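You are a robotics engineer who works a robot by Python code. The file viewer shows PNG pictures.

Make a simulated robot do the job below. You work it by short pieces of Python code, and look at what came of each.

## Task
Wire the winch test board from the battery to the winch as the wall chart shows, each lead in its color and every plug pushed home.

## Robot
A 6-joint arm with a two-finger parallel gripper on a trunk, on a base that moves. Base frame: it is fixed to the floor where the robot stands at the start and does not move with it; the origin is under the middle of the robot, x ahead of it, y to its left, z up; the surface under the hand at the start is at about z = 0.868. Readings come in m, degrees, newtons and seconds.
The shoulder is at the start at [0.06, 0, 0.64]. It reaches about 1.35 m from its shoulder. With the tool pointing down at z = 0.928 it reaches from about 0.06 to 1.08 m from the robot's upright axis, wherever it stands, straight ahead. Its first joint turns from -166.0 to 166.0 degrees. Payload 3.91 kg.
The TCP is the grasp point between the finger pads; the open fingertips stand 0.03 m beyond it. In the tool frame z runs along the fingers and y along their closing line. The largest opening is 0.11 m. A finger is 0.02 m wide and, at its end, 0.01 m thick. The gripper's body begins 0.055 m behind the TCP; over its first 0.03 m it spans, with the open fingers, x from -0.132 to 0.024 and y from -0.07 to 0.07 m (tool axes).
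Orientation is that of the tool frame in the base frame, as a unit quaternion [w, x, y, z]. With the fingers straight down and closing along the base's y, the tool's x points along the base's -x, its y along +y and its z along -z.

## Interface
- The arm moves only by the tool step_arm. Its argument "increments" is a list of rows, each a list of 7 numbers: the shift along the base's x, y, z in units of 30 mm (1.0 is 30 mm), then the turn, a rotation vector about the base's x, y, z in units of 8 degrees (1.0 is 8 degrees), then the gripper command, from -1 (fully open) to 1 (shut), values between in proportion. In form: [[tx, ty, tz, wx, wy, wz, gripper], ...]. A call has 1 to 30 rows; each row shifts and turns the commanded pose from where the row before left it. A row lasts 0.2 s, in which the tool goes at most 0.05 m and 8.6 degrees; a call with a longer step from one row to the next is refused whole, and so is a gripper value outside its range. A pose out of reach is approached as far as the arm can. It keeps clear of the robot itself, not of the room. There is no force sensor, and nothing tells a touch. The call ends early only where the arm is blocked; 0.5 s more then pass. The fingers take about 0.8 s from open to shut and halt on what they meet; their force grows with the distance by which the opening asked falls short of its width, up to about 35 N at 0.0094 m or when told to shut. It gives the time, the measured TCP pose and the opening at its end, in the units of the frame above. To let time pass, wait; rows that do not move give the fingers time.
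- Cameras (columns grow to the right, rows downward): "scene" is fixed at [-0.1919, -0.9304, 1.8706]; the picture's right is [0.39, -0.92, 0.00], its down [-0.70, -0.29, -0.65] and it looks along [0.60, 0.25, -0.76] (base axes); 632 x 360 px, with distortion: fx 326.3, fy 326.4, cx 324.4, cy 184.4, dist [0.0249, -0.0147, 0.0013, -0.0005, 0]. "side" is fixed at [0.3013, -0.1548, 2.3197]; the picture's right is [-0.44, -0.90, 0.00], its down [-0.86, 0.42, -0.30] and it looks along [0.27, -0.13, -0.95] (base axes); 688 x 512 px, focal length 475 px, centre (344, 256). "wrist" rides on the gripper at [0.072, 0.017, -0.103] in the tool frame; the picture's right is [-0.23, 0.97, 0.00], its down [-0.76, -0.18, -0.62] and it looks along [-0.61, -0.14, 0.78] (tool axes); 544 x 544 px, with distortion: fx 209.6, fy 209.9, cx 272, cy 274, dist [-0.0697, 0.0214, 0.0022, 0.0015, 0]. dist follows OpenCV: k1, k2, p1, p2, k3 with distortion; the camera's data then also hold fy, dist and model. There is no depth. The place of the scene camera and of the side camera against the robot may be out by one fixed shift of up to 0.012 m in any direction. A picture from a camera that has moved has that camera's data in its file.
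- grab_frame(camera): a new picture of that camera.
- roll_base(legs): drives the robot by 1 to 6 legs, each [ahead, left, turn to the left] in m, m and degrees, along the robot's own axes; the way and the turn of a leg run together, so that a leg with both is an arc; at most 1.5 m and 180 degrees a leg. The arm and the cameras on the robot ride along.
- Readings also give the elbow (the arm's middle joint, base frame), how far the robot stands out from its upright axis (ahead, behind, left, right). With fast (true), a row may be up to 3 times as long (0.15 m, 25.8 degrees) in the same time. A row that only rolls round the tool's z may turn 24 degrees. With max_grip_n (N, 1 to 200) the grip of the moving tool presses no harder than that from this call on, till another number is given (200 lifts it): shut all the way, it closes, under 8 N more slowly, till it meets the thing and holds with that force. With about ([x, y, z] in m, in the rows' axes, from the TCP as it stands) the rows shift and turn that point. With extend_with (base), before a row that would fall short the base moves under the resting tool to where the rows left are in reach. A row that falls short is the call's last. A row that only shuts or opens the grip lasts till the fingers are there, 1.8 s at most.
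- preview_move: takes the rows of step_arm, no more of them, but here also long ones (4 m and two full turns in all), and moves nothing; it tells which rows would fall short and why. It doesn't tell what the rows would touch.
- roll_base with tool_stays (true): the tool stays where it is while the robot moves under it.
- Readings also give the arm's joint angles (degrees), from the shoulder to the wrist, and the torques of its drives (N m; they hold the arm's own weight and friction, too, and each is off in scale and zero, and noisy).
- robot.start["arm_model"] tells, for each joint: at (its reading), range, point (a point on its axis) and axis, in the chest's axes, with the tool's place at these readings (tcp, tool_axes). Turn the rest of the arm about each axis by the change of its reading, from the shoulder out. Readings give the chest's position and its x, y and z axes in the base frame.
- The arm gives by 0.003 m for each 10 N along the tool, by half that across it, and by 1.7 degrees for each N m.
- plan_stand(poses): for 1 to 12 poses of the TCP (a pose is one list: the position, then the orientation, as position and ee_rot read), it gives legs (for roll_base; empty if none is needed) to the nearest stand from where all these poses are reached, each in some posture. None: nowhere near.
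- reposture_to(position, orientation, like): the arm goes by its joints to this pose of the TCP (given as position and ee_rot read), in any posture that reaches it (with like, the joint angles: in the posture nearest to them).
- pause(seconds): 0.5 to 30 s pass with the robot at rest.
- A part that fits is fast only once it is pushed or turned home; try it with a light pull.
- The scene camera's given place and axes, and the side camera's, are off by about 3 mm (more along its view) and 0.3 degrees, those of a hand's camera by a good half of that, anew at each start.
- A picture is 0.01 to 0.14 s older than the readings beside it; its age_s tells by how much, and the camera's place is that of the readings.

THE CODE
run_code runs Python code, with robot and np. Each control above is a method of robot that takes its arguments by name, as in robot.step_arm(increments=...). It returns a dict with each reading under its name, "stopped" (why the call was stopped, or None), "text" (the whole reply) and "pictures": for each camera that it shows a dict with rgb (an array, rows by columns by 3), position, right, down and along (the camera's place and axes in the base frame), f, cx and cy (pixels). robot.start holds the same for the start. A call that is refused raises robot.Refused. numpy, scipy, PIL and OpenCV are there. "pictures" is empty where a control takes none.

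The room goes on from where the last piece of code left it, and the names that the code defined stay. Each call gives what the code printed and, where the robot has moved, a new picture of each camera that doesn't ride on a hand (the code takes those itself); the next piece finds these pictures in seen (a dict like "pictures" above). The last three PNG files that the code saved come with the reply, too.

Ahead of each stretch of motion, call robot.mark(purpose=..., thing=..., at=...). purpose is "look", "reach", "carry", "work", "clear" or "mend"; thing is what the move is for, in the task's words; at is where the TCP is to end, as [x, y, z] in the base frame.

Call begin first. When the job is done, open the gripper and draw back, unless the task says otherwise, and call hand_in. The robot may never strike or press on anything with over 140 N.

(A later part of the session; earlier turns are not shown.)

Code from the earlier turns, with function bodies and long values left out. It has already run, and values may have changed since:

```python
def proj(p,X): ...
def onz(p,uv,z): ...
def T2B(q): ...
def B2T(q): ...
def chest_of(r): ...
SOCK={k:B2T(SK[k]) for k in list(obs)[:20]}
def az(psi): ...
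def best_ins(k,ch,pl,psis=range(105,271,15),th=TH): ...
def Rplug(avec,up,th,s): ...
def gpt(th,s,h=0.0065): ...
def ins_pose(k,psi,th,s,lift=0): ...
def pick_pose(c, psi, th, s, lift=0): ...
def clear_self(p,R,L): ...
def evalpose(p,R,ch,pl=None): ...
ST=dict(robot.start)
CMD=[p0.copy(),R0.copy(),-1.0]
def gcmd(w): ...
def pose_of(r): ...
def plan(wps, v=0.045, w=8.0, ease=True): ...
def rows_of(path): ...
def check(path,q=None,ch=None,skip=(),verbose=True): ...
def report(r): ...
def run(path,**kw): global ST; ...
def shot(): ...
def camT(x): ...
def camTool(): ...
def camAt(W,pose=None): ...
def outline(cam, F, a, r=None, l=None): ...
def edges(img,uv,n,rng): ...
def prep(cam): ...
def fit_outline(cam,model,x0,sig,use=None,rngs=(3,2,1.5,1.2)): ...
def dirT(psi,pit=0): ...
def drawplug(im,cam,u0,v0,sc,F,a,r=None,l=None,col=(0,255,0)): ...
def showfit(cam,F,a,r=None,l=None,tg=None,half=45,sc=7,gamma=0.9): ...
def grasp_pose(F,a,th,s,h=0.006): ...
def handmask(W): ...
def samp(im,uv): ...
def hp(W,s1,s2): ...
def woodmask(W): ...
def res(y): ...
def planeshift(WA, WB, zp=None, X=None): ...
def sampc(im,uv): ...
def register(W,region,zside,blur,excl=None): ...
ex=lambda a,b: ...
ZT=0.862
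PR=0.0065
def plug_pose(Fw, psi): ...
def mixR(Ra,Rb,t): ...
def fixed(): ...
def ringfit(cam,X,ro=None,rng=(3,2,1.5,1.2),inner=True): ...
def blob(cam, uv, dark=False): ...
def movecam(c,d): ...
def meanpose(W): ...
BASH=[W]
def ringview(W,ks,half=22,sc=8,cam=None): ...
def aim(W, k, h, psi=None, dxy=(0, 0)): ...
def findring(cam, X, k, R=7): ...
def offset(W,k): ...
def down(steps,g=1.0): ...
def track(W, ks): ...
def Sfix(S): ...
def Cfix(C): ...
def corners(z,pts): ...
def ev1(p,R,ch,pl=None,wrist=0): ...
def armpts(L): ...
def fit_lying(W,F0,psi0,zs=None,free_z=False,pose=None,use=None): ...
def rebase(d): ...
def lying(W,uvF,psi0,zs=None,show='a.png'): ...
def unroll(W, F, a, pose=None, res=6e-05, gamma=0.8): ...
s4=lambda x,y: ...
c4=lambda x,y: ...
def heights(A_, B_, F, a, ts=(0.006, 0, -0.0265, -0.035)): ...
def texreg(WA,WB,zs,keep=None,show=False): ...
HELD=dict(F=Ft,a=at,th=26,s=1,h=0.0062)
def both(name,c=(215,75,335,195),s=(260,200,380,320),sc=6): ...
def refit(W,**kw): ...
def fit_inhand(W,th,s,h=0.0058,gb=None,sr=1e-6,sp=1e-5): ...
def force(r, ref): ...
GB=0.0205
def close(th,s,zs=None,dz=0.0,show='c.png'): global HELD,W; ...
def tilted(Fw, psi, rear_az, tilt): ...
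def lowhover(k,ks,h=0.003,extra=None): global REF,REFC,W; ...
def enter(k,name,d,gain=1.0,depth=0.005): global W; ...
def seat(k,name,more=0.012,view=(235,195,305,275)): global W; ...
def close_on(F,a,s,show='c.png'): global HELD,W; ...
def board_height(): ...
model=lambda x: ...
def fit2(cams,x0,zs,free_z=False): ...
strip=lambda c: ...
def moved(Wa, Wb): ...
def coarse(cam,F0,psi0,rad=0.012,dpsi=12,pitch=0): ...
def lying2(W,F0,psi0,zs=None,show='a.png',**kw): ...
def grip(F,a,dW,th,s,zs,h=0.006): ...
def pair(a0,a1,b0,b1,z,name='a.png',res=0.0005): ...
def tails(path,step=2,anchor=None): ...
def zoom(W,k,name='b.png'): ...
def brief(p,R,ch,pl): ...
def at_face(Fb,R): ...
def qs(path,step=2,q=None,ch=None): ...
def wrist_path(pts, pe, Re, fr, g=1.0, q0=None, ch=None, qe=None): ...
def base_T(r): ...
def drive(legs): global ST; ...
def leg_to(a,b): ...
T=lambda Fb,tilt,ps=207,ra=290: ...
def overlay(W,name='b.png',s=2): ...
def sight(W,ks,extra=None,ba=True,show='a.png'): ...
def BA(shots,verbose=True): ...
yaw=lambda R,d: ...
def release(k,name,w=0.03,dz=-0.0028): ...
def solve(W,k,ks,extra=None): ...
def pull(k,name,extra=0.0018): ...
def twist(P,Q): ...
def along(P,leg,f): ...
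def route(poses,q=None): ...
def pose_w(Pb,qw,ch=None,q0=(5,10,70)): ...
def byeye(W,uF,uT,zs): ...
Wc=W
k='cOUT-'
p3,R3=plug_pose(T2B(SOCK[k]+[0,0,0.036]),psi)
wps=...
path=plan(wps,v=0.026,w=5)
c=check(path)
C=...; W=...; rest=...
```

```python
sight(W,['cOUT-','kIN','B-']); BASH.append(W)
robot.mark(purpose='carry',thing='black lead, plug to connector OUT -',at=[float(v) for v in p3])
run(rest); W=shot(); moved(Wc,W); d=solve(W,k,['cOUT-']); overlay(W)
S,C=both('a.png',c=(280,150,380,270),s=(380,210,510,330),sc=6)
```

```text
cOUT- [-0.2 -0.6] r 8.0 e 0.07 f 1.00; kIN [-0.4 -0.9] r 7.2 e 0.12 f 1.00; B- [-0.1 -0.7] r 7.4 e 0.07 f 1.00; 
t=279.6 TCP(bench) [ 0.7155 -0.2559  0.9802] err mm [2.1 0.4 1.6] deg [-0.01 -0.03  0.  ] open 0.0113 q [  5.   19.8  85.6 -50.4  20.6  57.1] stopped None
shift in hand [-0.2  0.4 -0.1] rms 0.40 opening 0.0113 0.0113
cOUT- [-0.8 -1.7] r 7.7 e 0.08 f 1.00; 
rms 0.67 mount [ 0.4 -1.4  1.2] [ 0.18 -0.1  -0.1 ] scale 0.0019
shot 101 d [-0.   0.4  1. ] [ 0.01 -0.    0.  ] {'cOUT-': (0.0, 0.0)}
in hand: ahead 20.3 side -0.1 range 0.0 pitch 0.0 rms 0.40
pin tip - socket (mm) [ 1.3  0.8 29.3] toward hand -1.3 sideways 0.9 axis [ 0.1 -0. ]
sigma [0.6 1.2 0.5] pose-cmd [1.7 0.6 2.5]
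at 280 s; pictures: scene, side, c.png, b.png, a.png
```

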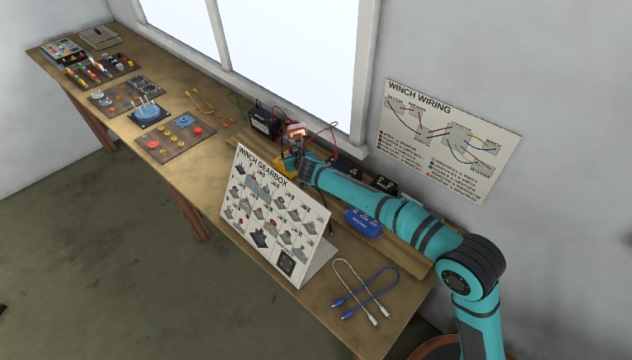

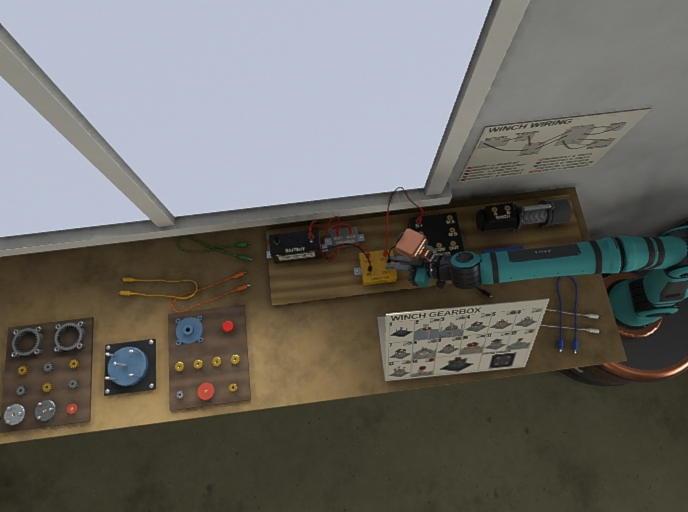

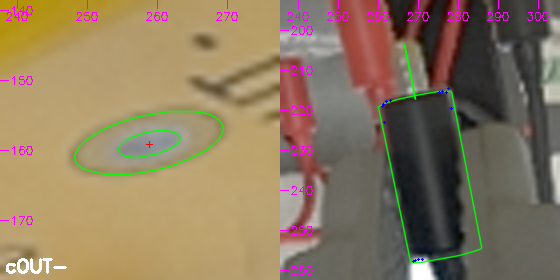

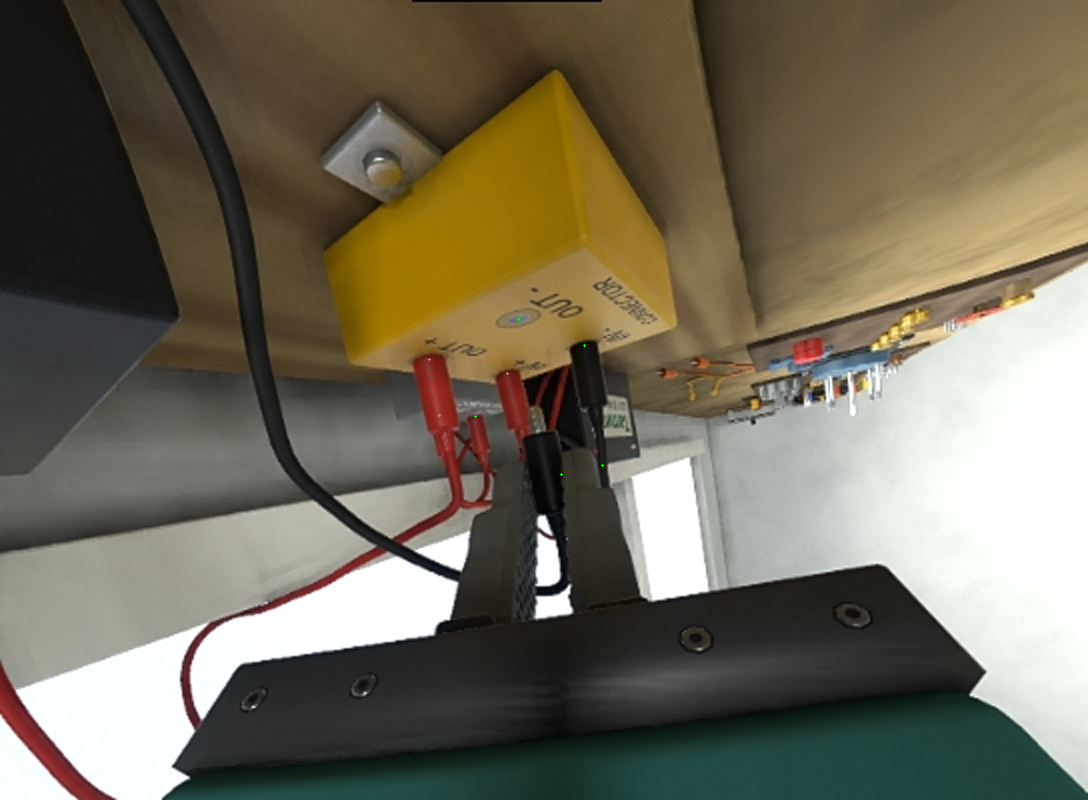

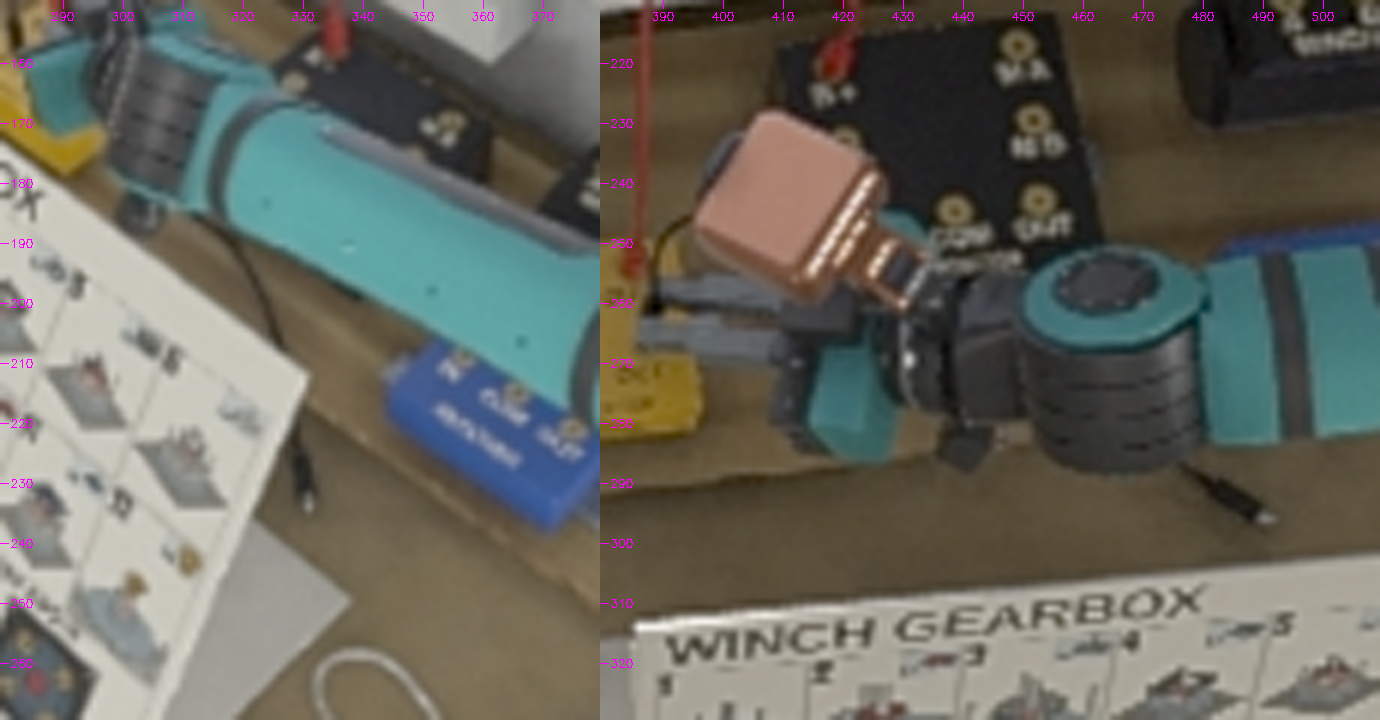

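```python
d=lowhover(k,['cOUT-'],h=0.0045); zoom(W,k)
```

```text
n=4 hand 31 body/contactor@2 arm 43 fore/card@0 self 55 jm 59 dq 3 min|j6| 19 q [  5.  21.  88. -56.  19.  64.]
t=280.8 TCP(bench) [ 0.7117 -0.2584  0.9562] err mm [-0.5 -1.3  2.4] deg [ 0.06 -0.09  0.12] open 0.0113 q [  4.8  20.1  87.8 -56.2  19.3  63.4] stopped None
cOUT- [2.3 6.1] r 7.3 e 0.18 f 0.53; 
rms 0.68 mount [ 0.5 -1.4  1.1] [ 0.19 -0.1  -0.1 ] scale 0.0017
shot 102 d [ 0.7 -0.9 -3.6] [-0.02 -0.   -0.01] {'cOUT-': (-0.0, -0.0)}
in hand: ahead 20.6 side 0.6 range 0.0 pitch -0.0 rms 0.32
pin tip - socket (mm) [-1.6 -2.1 -0.2] toward hand 2.6 sideways -0.7 axis [0. 0.]
sigma [0.7 1.2 0.2] pose-cmd [ 0.6 -1.7 -1.8]
at 281 s; pictures: scene, side, c.png, b.png
```

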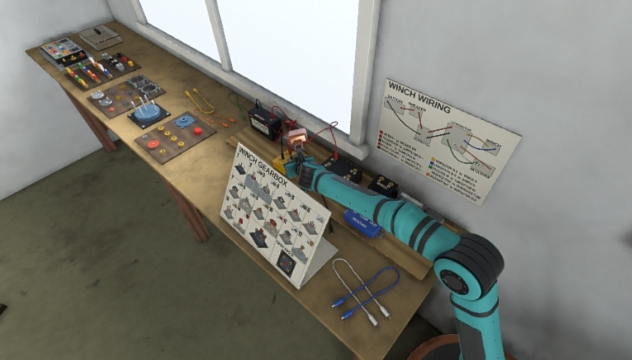

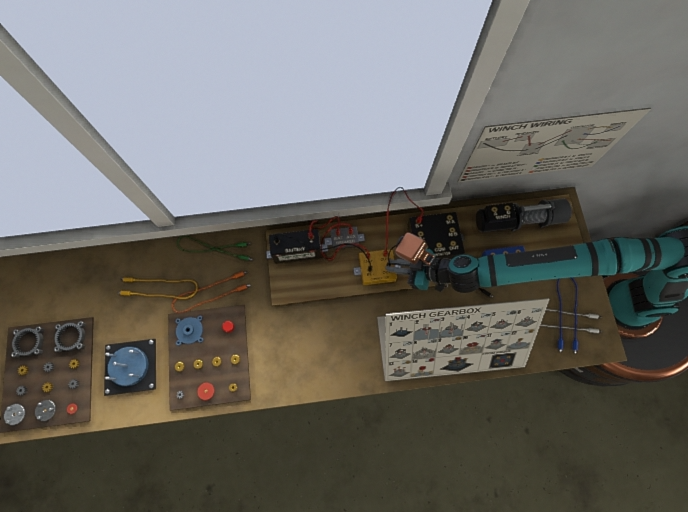

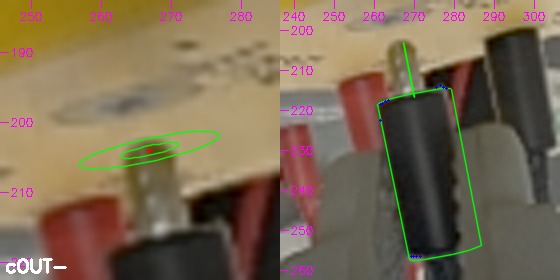

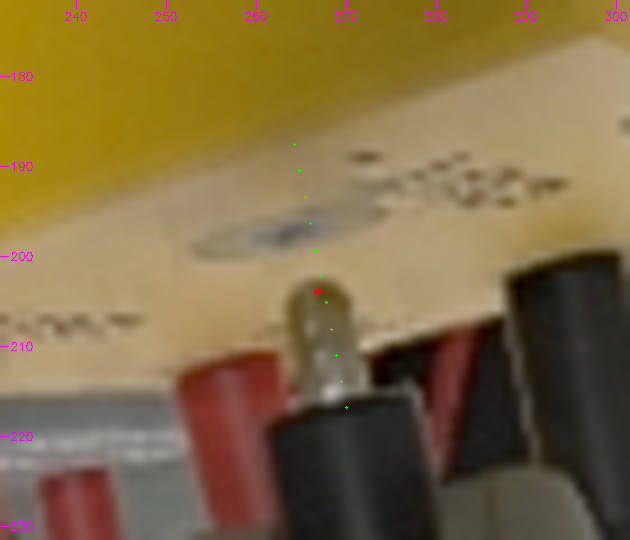

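```python
_findring=findring
def findring(cam,X,k):
    uv=proj(cam,X)
    return uv if np.linalg.norm(uv-[266,200])<14 else _findring(cam,X,k)
W['obs'][k]=np.array([263.6,197.2]); HELD['F'][1]=0.0; rel=BA(BASH); d=offset(W,k); print(rel(k),B2T(W['pose'][0]-W['cmd'][0])*1e3); zoom(W,k)
```

```text
rms 0.66 mount [ 0.4 -1.4  1.2] [ 0.18 -0.1  -0.1 ] scale 0.0019
shot 102 d [0.1 0.2 1. ] [ 0.01 -0.    0.  ] {'cOUT-': (0.0, 0.0)}
pin tip - socket (mm) [-1.9 -1.1  4.6] toward hand 1.8 sideways -1.3 axis [0. 0.]
[0.7 1.2 0.3] [-0.0911 -0.6178  2.7625]
at 281 s; pictures: b.png
```

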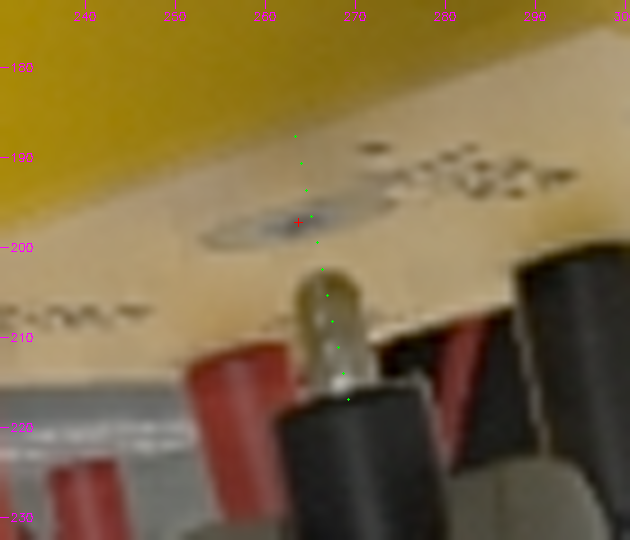

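```python
enter(k,'black plug in connector OUT -',d*[1,0.8,1],gain=1.1,depth=0.0042)
```

```text
t=281.7 TCP(bench) [ 0.7141 -0.256   0.9474] err mm [-0.1  0.1  2.4] deg [ 0.27 -0.24  0.02] open 0.0114 q [  4.9  20.4  88.1 -58.3  18.8  65.6] stopped None
force [5.1 2.9]
in hand: ahead 20.9 side 0.3 range 0.0 pitch 0.0 rms 0.48
at 282 s; pictures: scene, side, b.png
```

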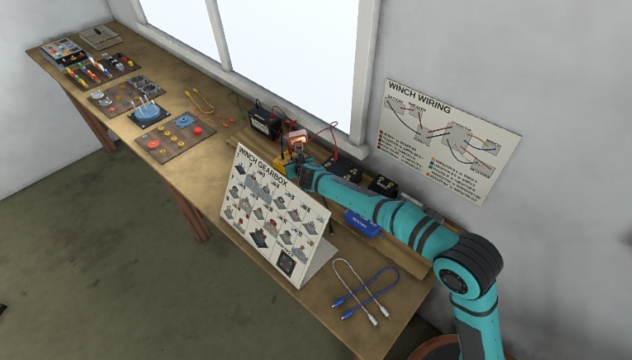

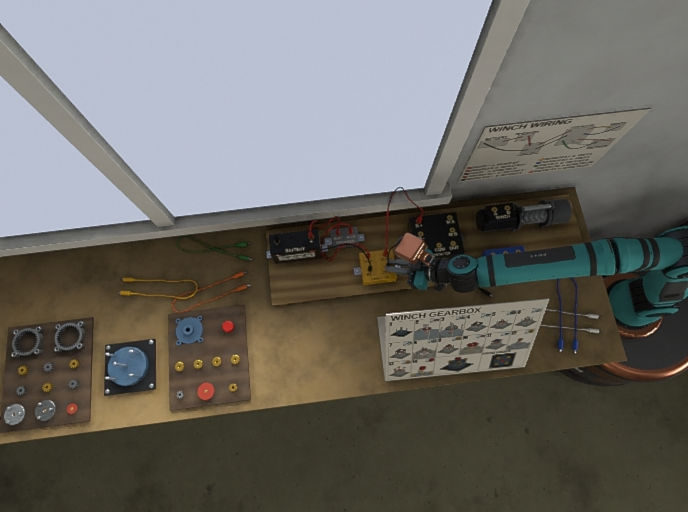

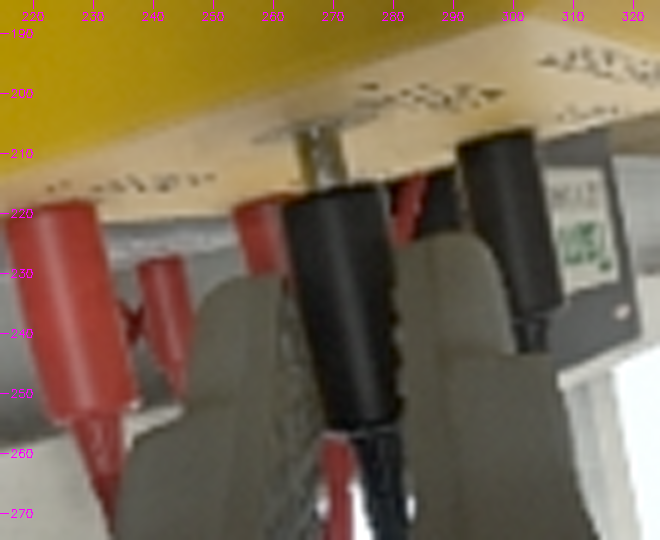

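```python
ok=seat(k,'black plug in connector OUT -',more=0.012); print(ok)
S,C=pair(0.55,0.8,-0.62,-0.3,ZT+PR)
```

```text
t=282.7 TCP(bench) [ 0.7134 -0.258   0.9418] err mm [-0.9 -1.8  8.8] deg [ 0.81 -0.44  0.02] open 0.0114 q [  4.9  20.6  88.9 -62.8  18.1  70. ] stopped None
press force [18.5  9.2] hand sank 5.6 mm
in hand: ahead 20.4 side 0.2 range 0.0 pitch 0.0 rms 0.22
t=283.4 TCP(bench) [ 0.7135 -0.2576  0.9422] err mm [-0.8 -1.5  1. ] deg [ 0.12 -0.16  0.1 ] open 0.0114 q [  4.9  20.6  88.6 -59.8  18.5  67.1] stopped None
pull force [3.3 1. ] hand rose 0.4 mm
t=283.9 TCP(bench) [ 0.7136 -0.2576  0.9423] err mm [-0.7 -1.4 -0.4] deg [ 0.12 -0.16  0.1 ] open 0.0114 q [  4.9  20.5  88.6 -59.4  18.5  66.7] stopped None
pull force [-4.4 -2.2]
True
at 284 s; pictures: scene, side, b.png, a.png
```

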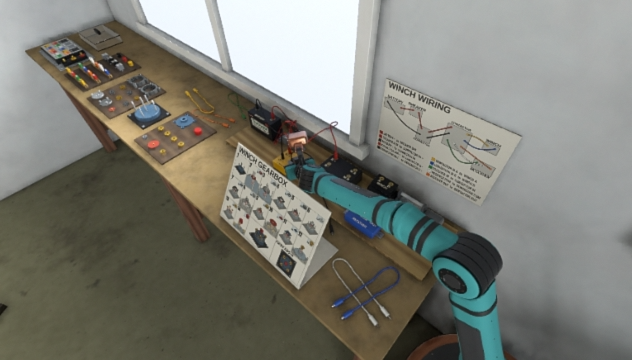

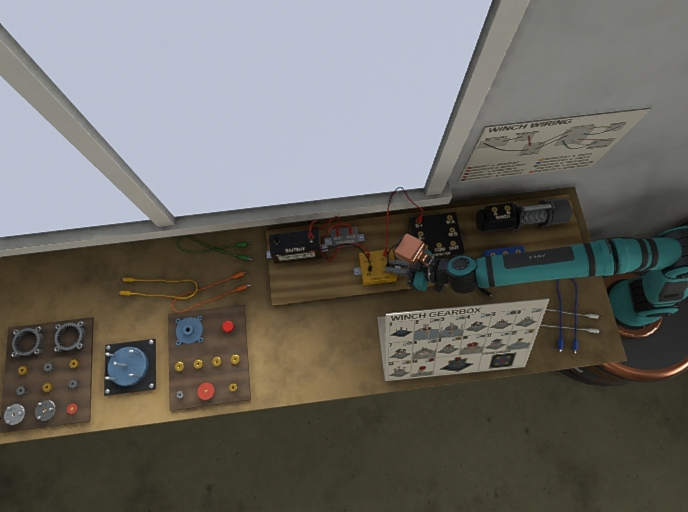

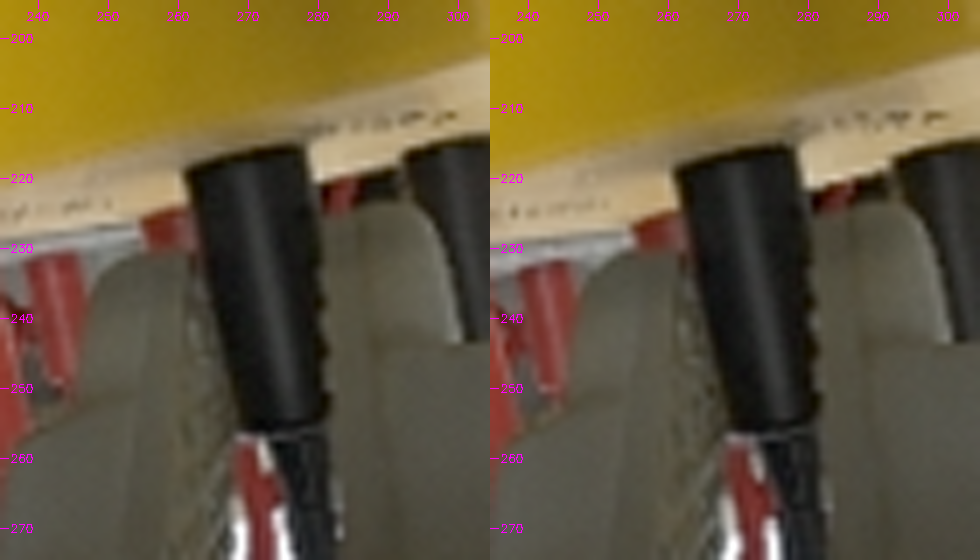

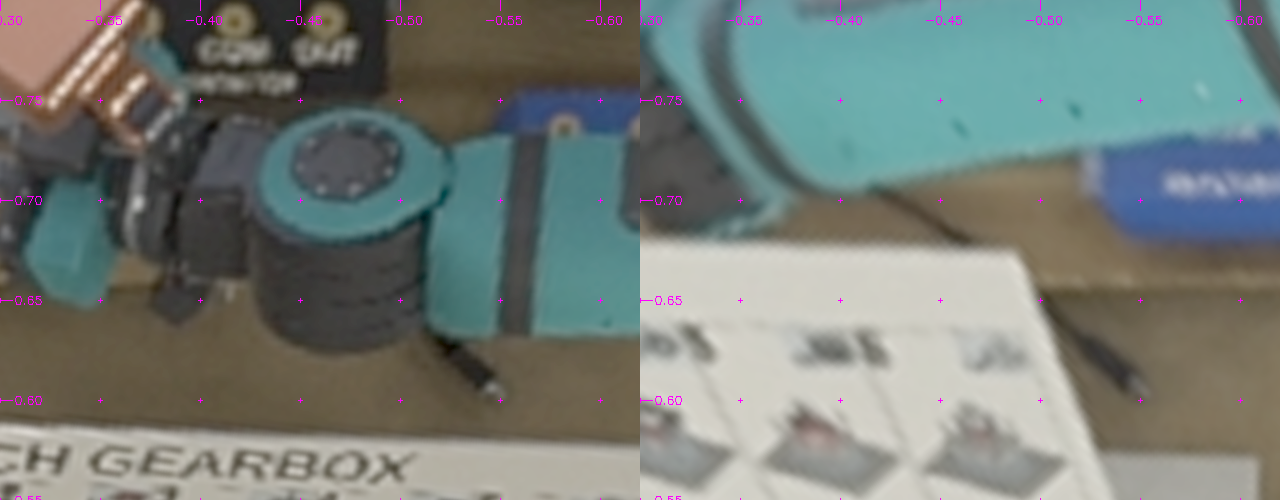

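```python
F0=T2B([0.609,-0.544,ZT+PR]); a0=az(226); th=23; ps=249; g=gcmd(0.032)
pg,Rg=grasp_pose(F0-a0*GB+az(ps)*GB,az(ps),th,1); print(ev1(pg,Rg,chest_of(ST)))
p0,R0=CMD[0]+[0,0,-0.0015],CMD[1].copy(); R1=yaw(R0,2); R2=yaw(R0,4)
wps=[(p0-R0[:,2]*0.022,R1,g),(p0-R0[:,2]*0.05+T2B([0.005,0,0.02]),R2,g),(T2B([0.675,-0.41,1.03]),mixR(R2,Rg,0.45),g),(T2B([0.635,-0.505,0.985]),mixR(R2,Rg,0.9),g),(pg+[0,0,0.032],Rg,g)]
c=check(plan(wps,v=0.035,w=7))
if c['hand']>0.012 and c['arm']>0.025:
    release('cOUT-','black plug in connector OUT -',w=0.028,dz=-0.0015); path=plan(wps,v=0.035,w=7)
    run(path[:3]); robot.mark(purpose='reach',thing='black lead, second plug',at=[float(v) for v in pg]); run(path[3:])
    W=shot(); F,a,dW=lying2(W,F0,226,ZT,rad=0.007); overlay(W)
    S,C=both('c.png',c=(280,130,380,250),s=(370,200,510,320),sc=6)
```

```text
hand=6 housing/contactor | q=[ 6 18 88  6 96 15] arm=55 fore/card self=14
n=16 hand 9 housing/contactor@15 arm 42 wrist/card@2 self 11 jm 16 dq 17 min|j6| 17 q [ 6. 17. 85.  6. 99. 15.]
at 284 s; pictures: none, as the robot has not moved
```

```python
ps=252; sh=T2B([-0.003,0,0]); pg,Rg=grasp_pose(F0-a0*GB+az(ps)*GB+sh,az(ps),th,1); print(ev1(pg,Rg,chest_of(ST)))
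wps[2:]=[(T2B([0.672,-0.41,1.03]),mixR(R2,Rg,0.45),g),(T2B([0.632,-0.505,0.985]),mixR(R2,Rg,0.9),g),(pg+[0,0,0.032],Rg,g)]
c=check(plan(wps,v=0.035,w=7))
if c['hand']>0.012 and c['arm']>0.025:
    release('cOUT-','black plug in connector OUT -',w=0.028,dz=-0.0015); path=plan(wps,v=0.035,w=7)
    run(path[:3]); robot.mark(purpose='reach',thing='black lead, second plug',at=[float(v) for v in pg]); run(path[3:])
    W=shot(); F,a,dW=lying2(W,F0,226,ZT,rad=0.007); overlay(W)
    S,C=both('c.png',c=(280,130,380,250),s=(370,200,510,320),sc=6)
```

```text
hand=15 housing/contactor | q=[ 5 18 88  5 96 12] arm=49 fore/card self=13
n=16 hand 19 housing/contactor@15 arm 42 wrist/card@2 self 10 jm 15 dq 17 min|j6| 17 q [  5.  17.  85.   5. 100.  13.]
t=284.7 TCP(bench) [ 0.7133 -0.2564  0.9422] err mm [-1.  -0.3  1. ] deg [ 0.01 -0.13  0.21] open 0.0287 q [  4.9  20.5  88.7 -59.2  18.6  66.5] stopped None
t=285.8 TCP(bench) [ 0.6977 -0.3112  0.9962] err mm [-1.2 -0.7  2.1] deg [-0.12 -0.    0.15] open 0.0315 q [  5.2  14.5  90.  -31.9  21.9  37.5] stopped None
t=288.9 TCP(bench) [ 0.6219 -0.5229  0.9272] err mm [-0.9 -1.5  1.2] deg [-0.04  0.09  0.02] open 0.0315 q [ 5.4 16.8 85.6  5.  99.8 12.4] stopped None
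face [ 0.6095 -0.5456  0.8685] psi 233.4 rms 0.67 | by size dz -9.4 | pose-cmd [-0.4 -1.6  1.8]
at 289 s; pictures: scene, side, a.png, b.png, c.png
```

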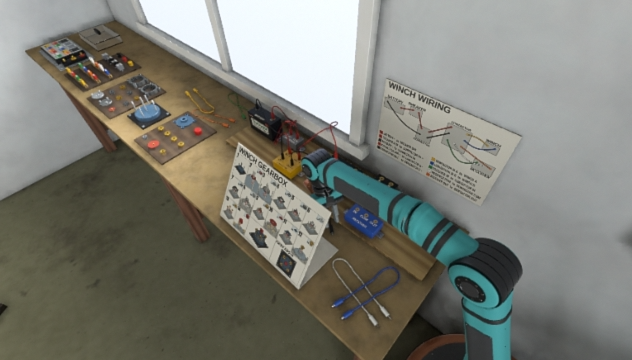

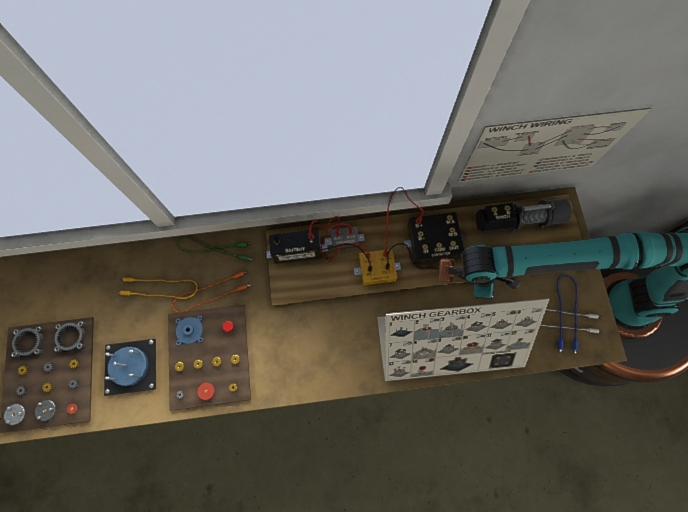

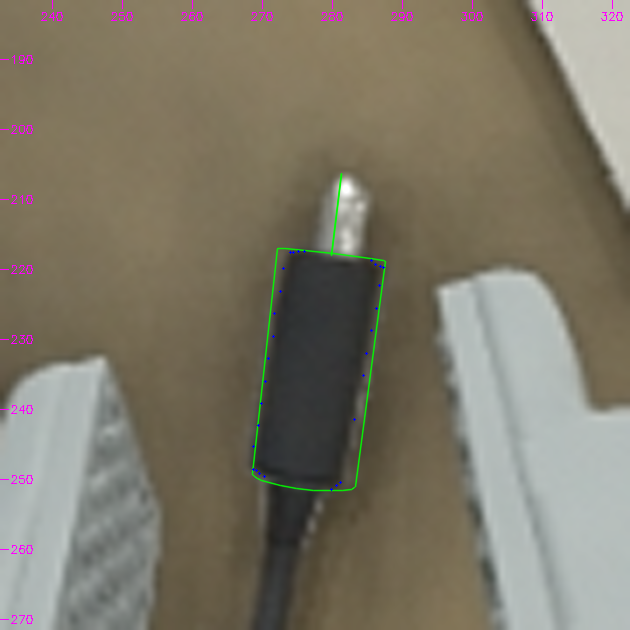

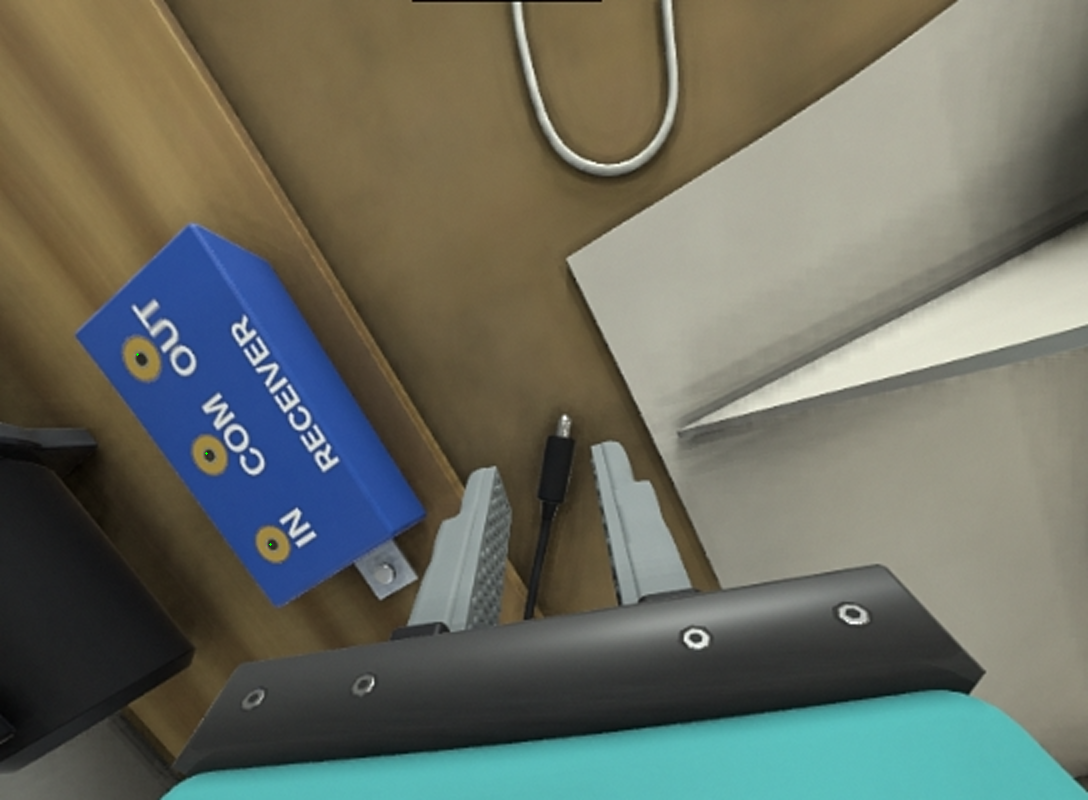

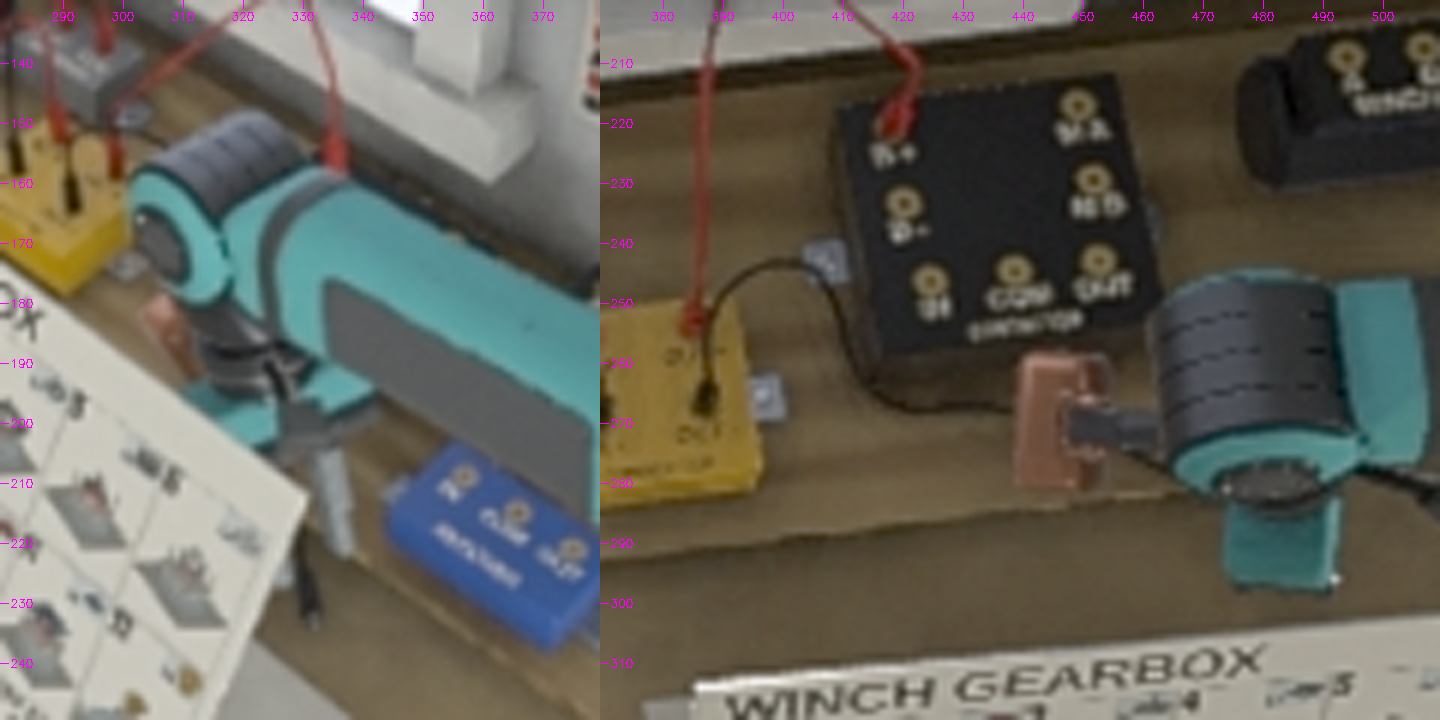

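```python
F1,a=byeye(W,(281.8,208),(273.3,258),ZT); F=F1+a*((F-F1)@a); ps=251
pg,Rg=grasp_pose(F-a*GB+az(ps)*GB+T2B([-0.002,0,0]),az(ps),th,1); pg=pg-dW*[1,1,0.7]
path=plan([(pg+[0,0,0.012],Rg,g),(pg,Rg,g)],v=0.02); c=check(path)
if c['hand']>0.008:
    run(path); close(th,1,ZT); Wc=W
```

```text
face [ 0.6041 -0.5518  0.8685] psi -129.3
n=2 hand 12 housing/contactor@1 arm 50 fore/card@1 self 12 jm 17 dq 2 min|j6| 96 q [ 5. 18. 88.  5. 96. 13.]
t=290.0 TCP(bench) [ 0.6242 -0.522   0.8951] err mm [ 0.8 -1.9  2.3] deg [-0.1   0.05 -0.01] open 0.0315 q [ 5.6 17.5 88.2  5.4 96.5 13. ] stopped None
t=290.5 TCP(bench) [ 0.6231 -0.5218  0.8944] err mm [-0.3 -1.7  1.6] deg [-0.18  0.13 -0.02] open 0.0112 q [ 5.6 17.6 88.1  5.4 96.5 13. ] stopped None
corner above surface 1.2 mm
in hand: ahead 21.8 side -0.2 range 0.0 pitch 0.0 rms 0.15
at 291 s; pictures: scene, side, c.png
```

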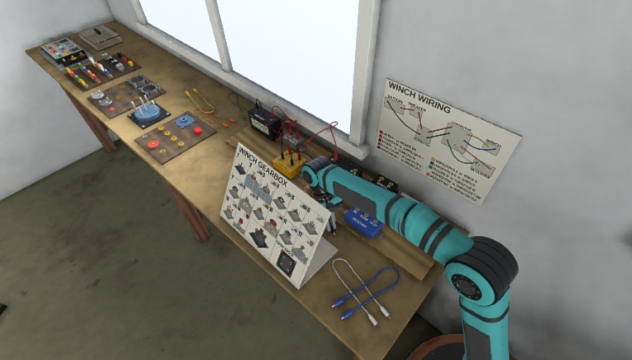

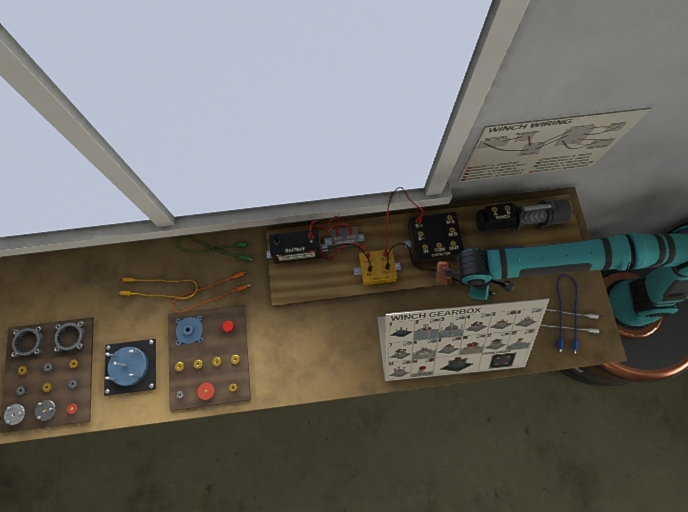

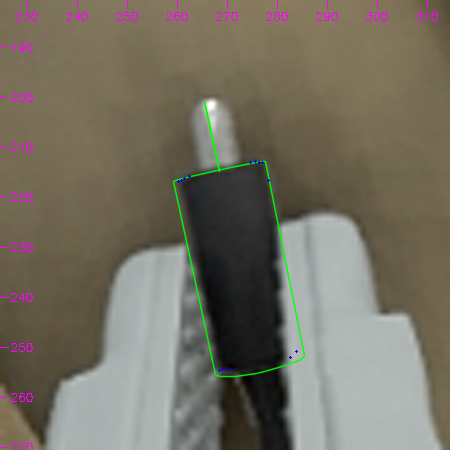

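```python
k='B-'; psi=205; p0,R0=CMD[0].copy(),CMD[1].copy()
p3,R3=plug_pose(T2B(SOCK[k]+[0,0,0.036]),psi); print(ev1(*plug_pose(T2B(SOCK[k]),psi),chest_of(ST)))
p2,R2=tilted(T2B([0.795,-0.325,1.10]),psi+12,112,28)
Ra,Rb=mixR(R0,R2,0.12),mixR(R0,R2,0.6); Rd=mixR(R2,R3,0.55)
wps=[(p0+T2B([0.003,0.003,0.045]),Ra,1.),(at_face([0.69,-0.44,1.06],Rb),Rb,1.),(p2,R2,1.),(at_face([0.81,-0.338,1.025],Rd),Rd,1.),(p3,R3,1.)]
path=plan(wps,v=0.032,w=6.5); c=check(path); tails(path,3,'cOUT-')
if c and c['hand']>0.01 and c['arm']>0.025 and c['self']>0.007 and c['jm']>8:
    robot.mark(purpose='carry',thing='black lead, plug to contactor B -',at=[float(v) for v in p3]); run(path)
    W=shot(); moved(Wc,W); d=solve(W,k,['B-','kIN','kCOM','MB','MA']); overlay(W)
    S,C=both('a.png',c=(270,110,370,210),s=(360,190,490,290),sc=6)
```

```text
hand=29 fing/contactor | q=[  3  19  91 -75  57 100] arm=32 fore/card self=38
n=20 hand 15 housing/contactor@0 arm 15 wrist/card@16 self 14 jm 20 dq 10 min|j6| 58 q [  3.  18.  89. -73.  58.  96.]
[ 0.616 -0.547  0.881] tail az 71 el 3 | hand az 75 el 70 dist 0.302
[ 0.634 -0.523  0.958] tail az 71 el 19 | hand az 137 el 78 dist 0.270
[ 0.666 -0.473  1.032] tail az 74 el 33 | hand az 186 el 68 dist 0.240
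[ 0.712 -0.411  1.072] tail az 83 el 48 | hand az 199 el 51 dist 0.215
[ 0.775 -0.338  1.095] tail az 100 el 59 | hand az 203 el 35 dist 0.203
[ 0.806 -0.331  1.061] tail az 110 el 71 | hand az 204 el 26 dist 0.188
[ 0.814 -0.349  0.976] tail az 107 el 87 | hand az 205 el 23 dist 0.158
[ 0.815 -0.352  0.963] tail az 213 el 90 | hand az 205 el 23 dist 0.158
at 291 s; pictures: none, as the robot has not moved
```

```python
psi=213; p3,R3=plug_pose(T2B(SOCK[k]+[0,0,0.036]),psi); print(ev1(*plug_pose(T2B(SOCK[k]),psi),chest_of(ST)))
p2,R2=tilted(T2B([0.805,-0.32,1.10]),psi+16,115,26)
Ra,Rb=mixR(R0,R2,0.12),mixR(R0,R2,0.6); Rd=mixR(R2,R3,0.55)
wps=[(p0+T2B([0.003,0.003,0.045]),Ra,1.),(at_face([0.695,-0.44,1.06],Rb),Rb,1.),(p2,R2,1.),(at_face([0.813,-0.335,1.025],Rd),Rd,1.),(p3,R3,1.)]
path=plan(wps,v=0.032,w=6.5); c=check(path)
if c and c['hand']>0.01 and c['arm']>0.025 and c['self']>0.007 and c['jm']>8:
    robot.mark(purpose='carry',thing='black lead, plug to contactor B -',at=[float(v) for v in p3]); run(path)
    W=shot(); moved(Wc,W); d=solve(W,k,['B-','kIN','kCOM','MB','MA']); overlay(W)
    S,C=both('a.png',c=(270,110,370,210),s=(360,190,490,290),sc=6)
```

```text
hand=29 fing/contactor | q=[  4  17  95 -78  48  99] arm=46 fore/card self=42
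n=20 hand 16 housing/contactor@0 arm 34 wrist/card@2 self 14 jm 20 dq 12 min|j6| 49 q [  4.  16.  92. -75.  49.  94.]
t=295.1 TCP(bench) [ 0.7902 -0.3649  0.9932] err mm [-2.3  1.1  0.3] deg [-0.16  0.14  0.08] open 0.0112 q [  4.4  15.5  92.  -74.3  49.3  93.8] stopped None
shift in hand [0.4 0.  0.2] rms 0.22 opening 0.0112 0.0112
B- [-0.8 -1.1] r 7.0 e 0.09 f 1.00; kIN [-1.7 -1.3] r 7.0 e 0.09 f 1.00; kCOM [-0.7 -1.4] r 6.9 e 0.08 f 1.00; MB [ 0.8 -1.5] r 7.0 e 0.13 f 0.97; MA [ 0.5 -1.2] r 7.1 e 0.08 f 0.83; 
rms 0.66 mount [ 0.5 -1.4  1.2] [ 0.18 -0.1  -0.09] scale 0.0018
shot 108 d [-1.  -0.1  0.9] [ 0.03  0.03 -0.08] {'B-': (-0.1, 0.0), 'kIN': (0.1, 0.0), 'kCOM': (-0.0, -0.0), 'MB': (0.0, 0.0), 'MA': (0.0, -0.0)}
in hand: ahead 22.2 side 0.1 range 0.0 pitch 0.0 rms 0.21
pin tip - socket (mm) [-3.   0.7 27.3] toward hand 2.2 sideways -2.2 axis [-0.2 -0.2]
sigma [0.3 0.2 0.1] pose-cmd [-2.6  0.6  1.2]
at 295 s; pictures: scene, side, c.png, b.png, a.png
```

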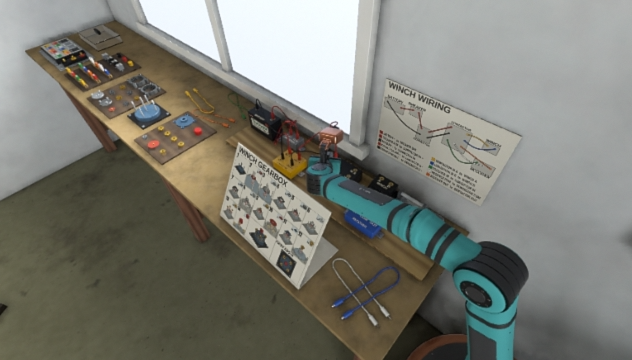

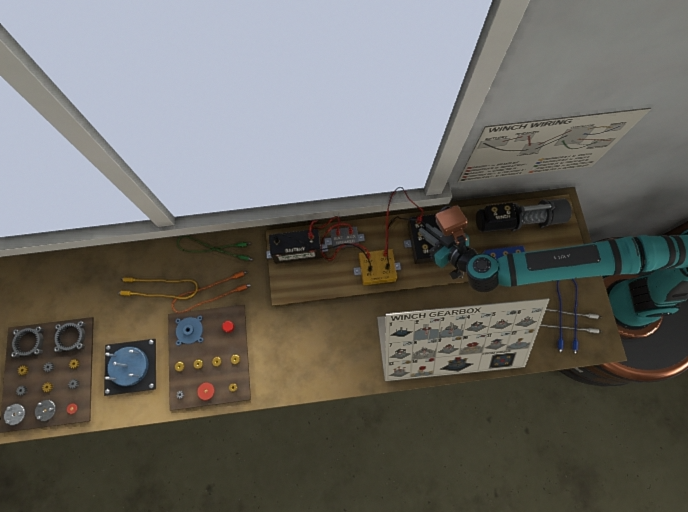

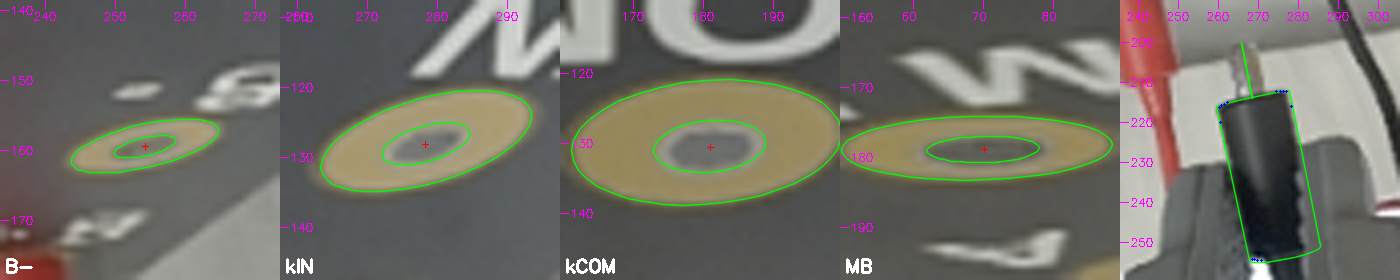

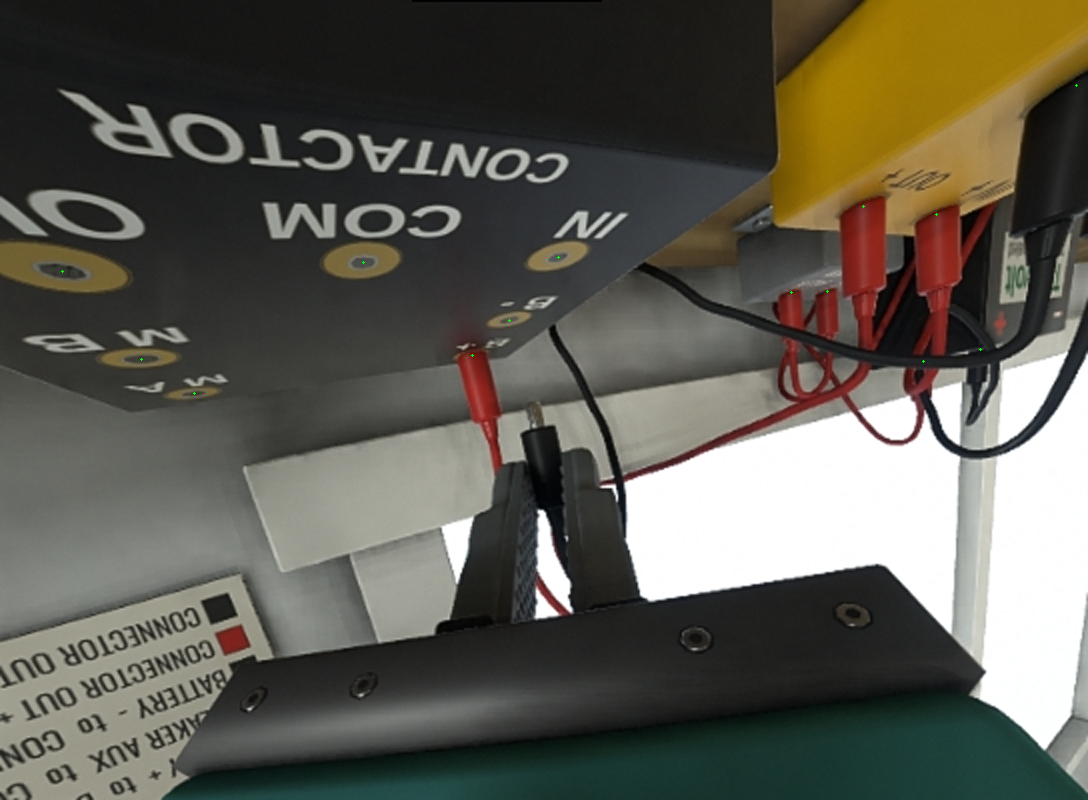

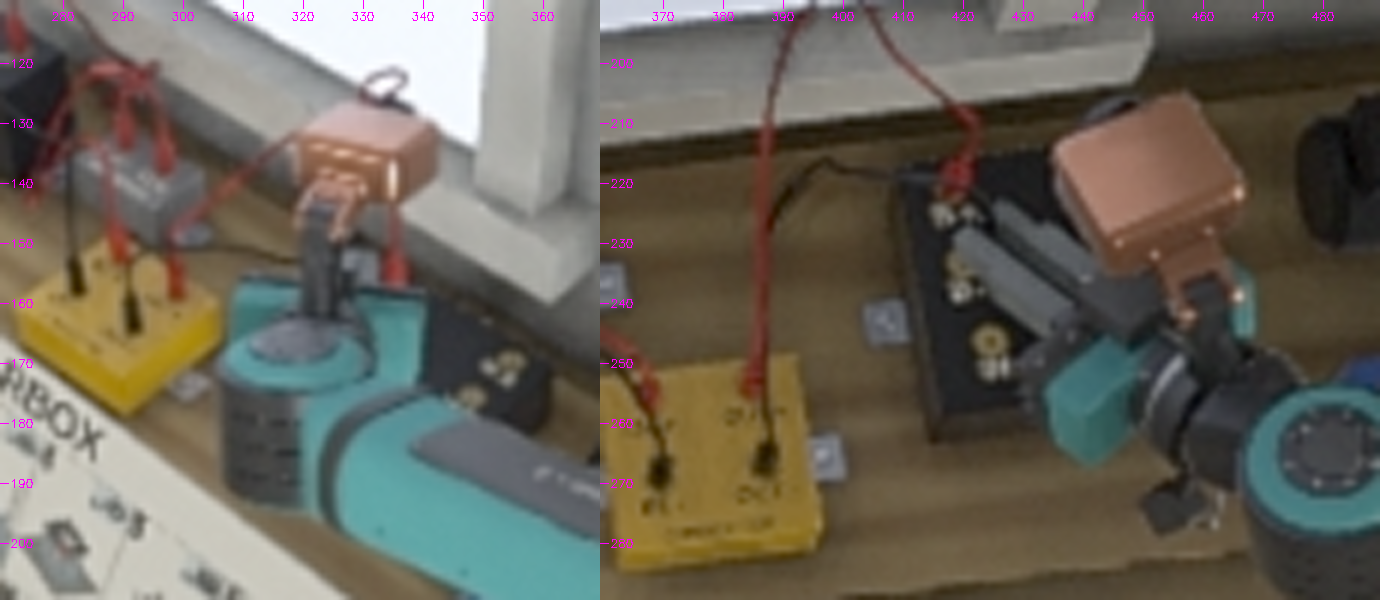

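```python
d=lowhover(k,['B-','kIN','kCOM','MB'],h=0.0045); zoom(W,k)
```

```text
n=4 hand 41 fing/contactor@2 arm 42 fore/card@0 self 43 jm 53 dq 2 min|j6| 49 q [  5.  16.  94. -77.  49.  98.]
t=296.2 TCP(bench) [ 0.7951 -0.3663  0.9724] err mm [-0.3  0.5  2.4] deg [-0.08 -0.03  0.17] open 0.0112 q [  4.7  15.9  93.9 -76.9  48.4  97.2] stopped None
B- [-0.   0.1] r 7.6 e 0.12 f 0.67; kIN [ 0.7 -2.6] r 6.7 e 0.09 f 1.00; kCOM [ 0.3 -3.3] r 6.5 e 0.08 f 0.92; MB [-1.6 -1.8] r 7.0 e 0.10 f 0.92; 
rms 0.73 mount [ 0.4 -1.4  1.1] [ 0.16 -0.07 -0.1 ] scale 0.0019
shot 109 d [0.3 0.4 0.4] [-0.24  0.62  0.17] {'B-': (0.2, -0.8), 'kIN': (-0.1, 0.2), 'MB': (-0.1, 0.1)}
drop B-
rms 0.65 mount [ 0.5 -1.4  1.2] [ 0.18 -0.11 -0.08] scale 0.0019
shot 109 d [0.1 0.2 0.7] [ 0.03  0.02 -0.01] {'kIN': (0.0, 0.0), 'MB': (-0.0, -0.0)}
in hand: ahead 22.3 side -0.6 range 0.0 pitch -0.0 rms 0.32
pin tip - socket (mm) [ 2.5 -0.6  5.6] toward hand -1.8 sideways 1.9 axis [0.2 0.1]
sigma [0.4 0.2 0.2] pose-cmd [-0.5  0.4  2.2]
at 296 s; pictures: scene, side, c.png, b.png
```

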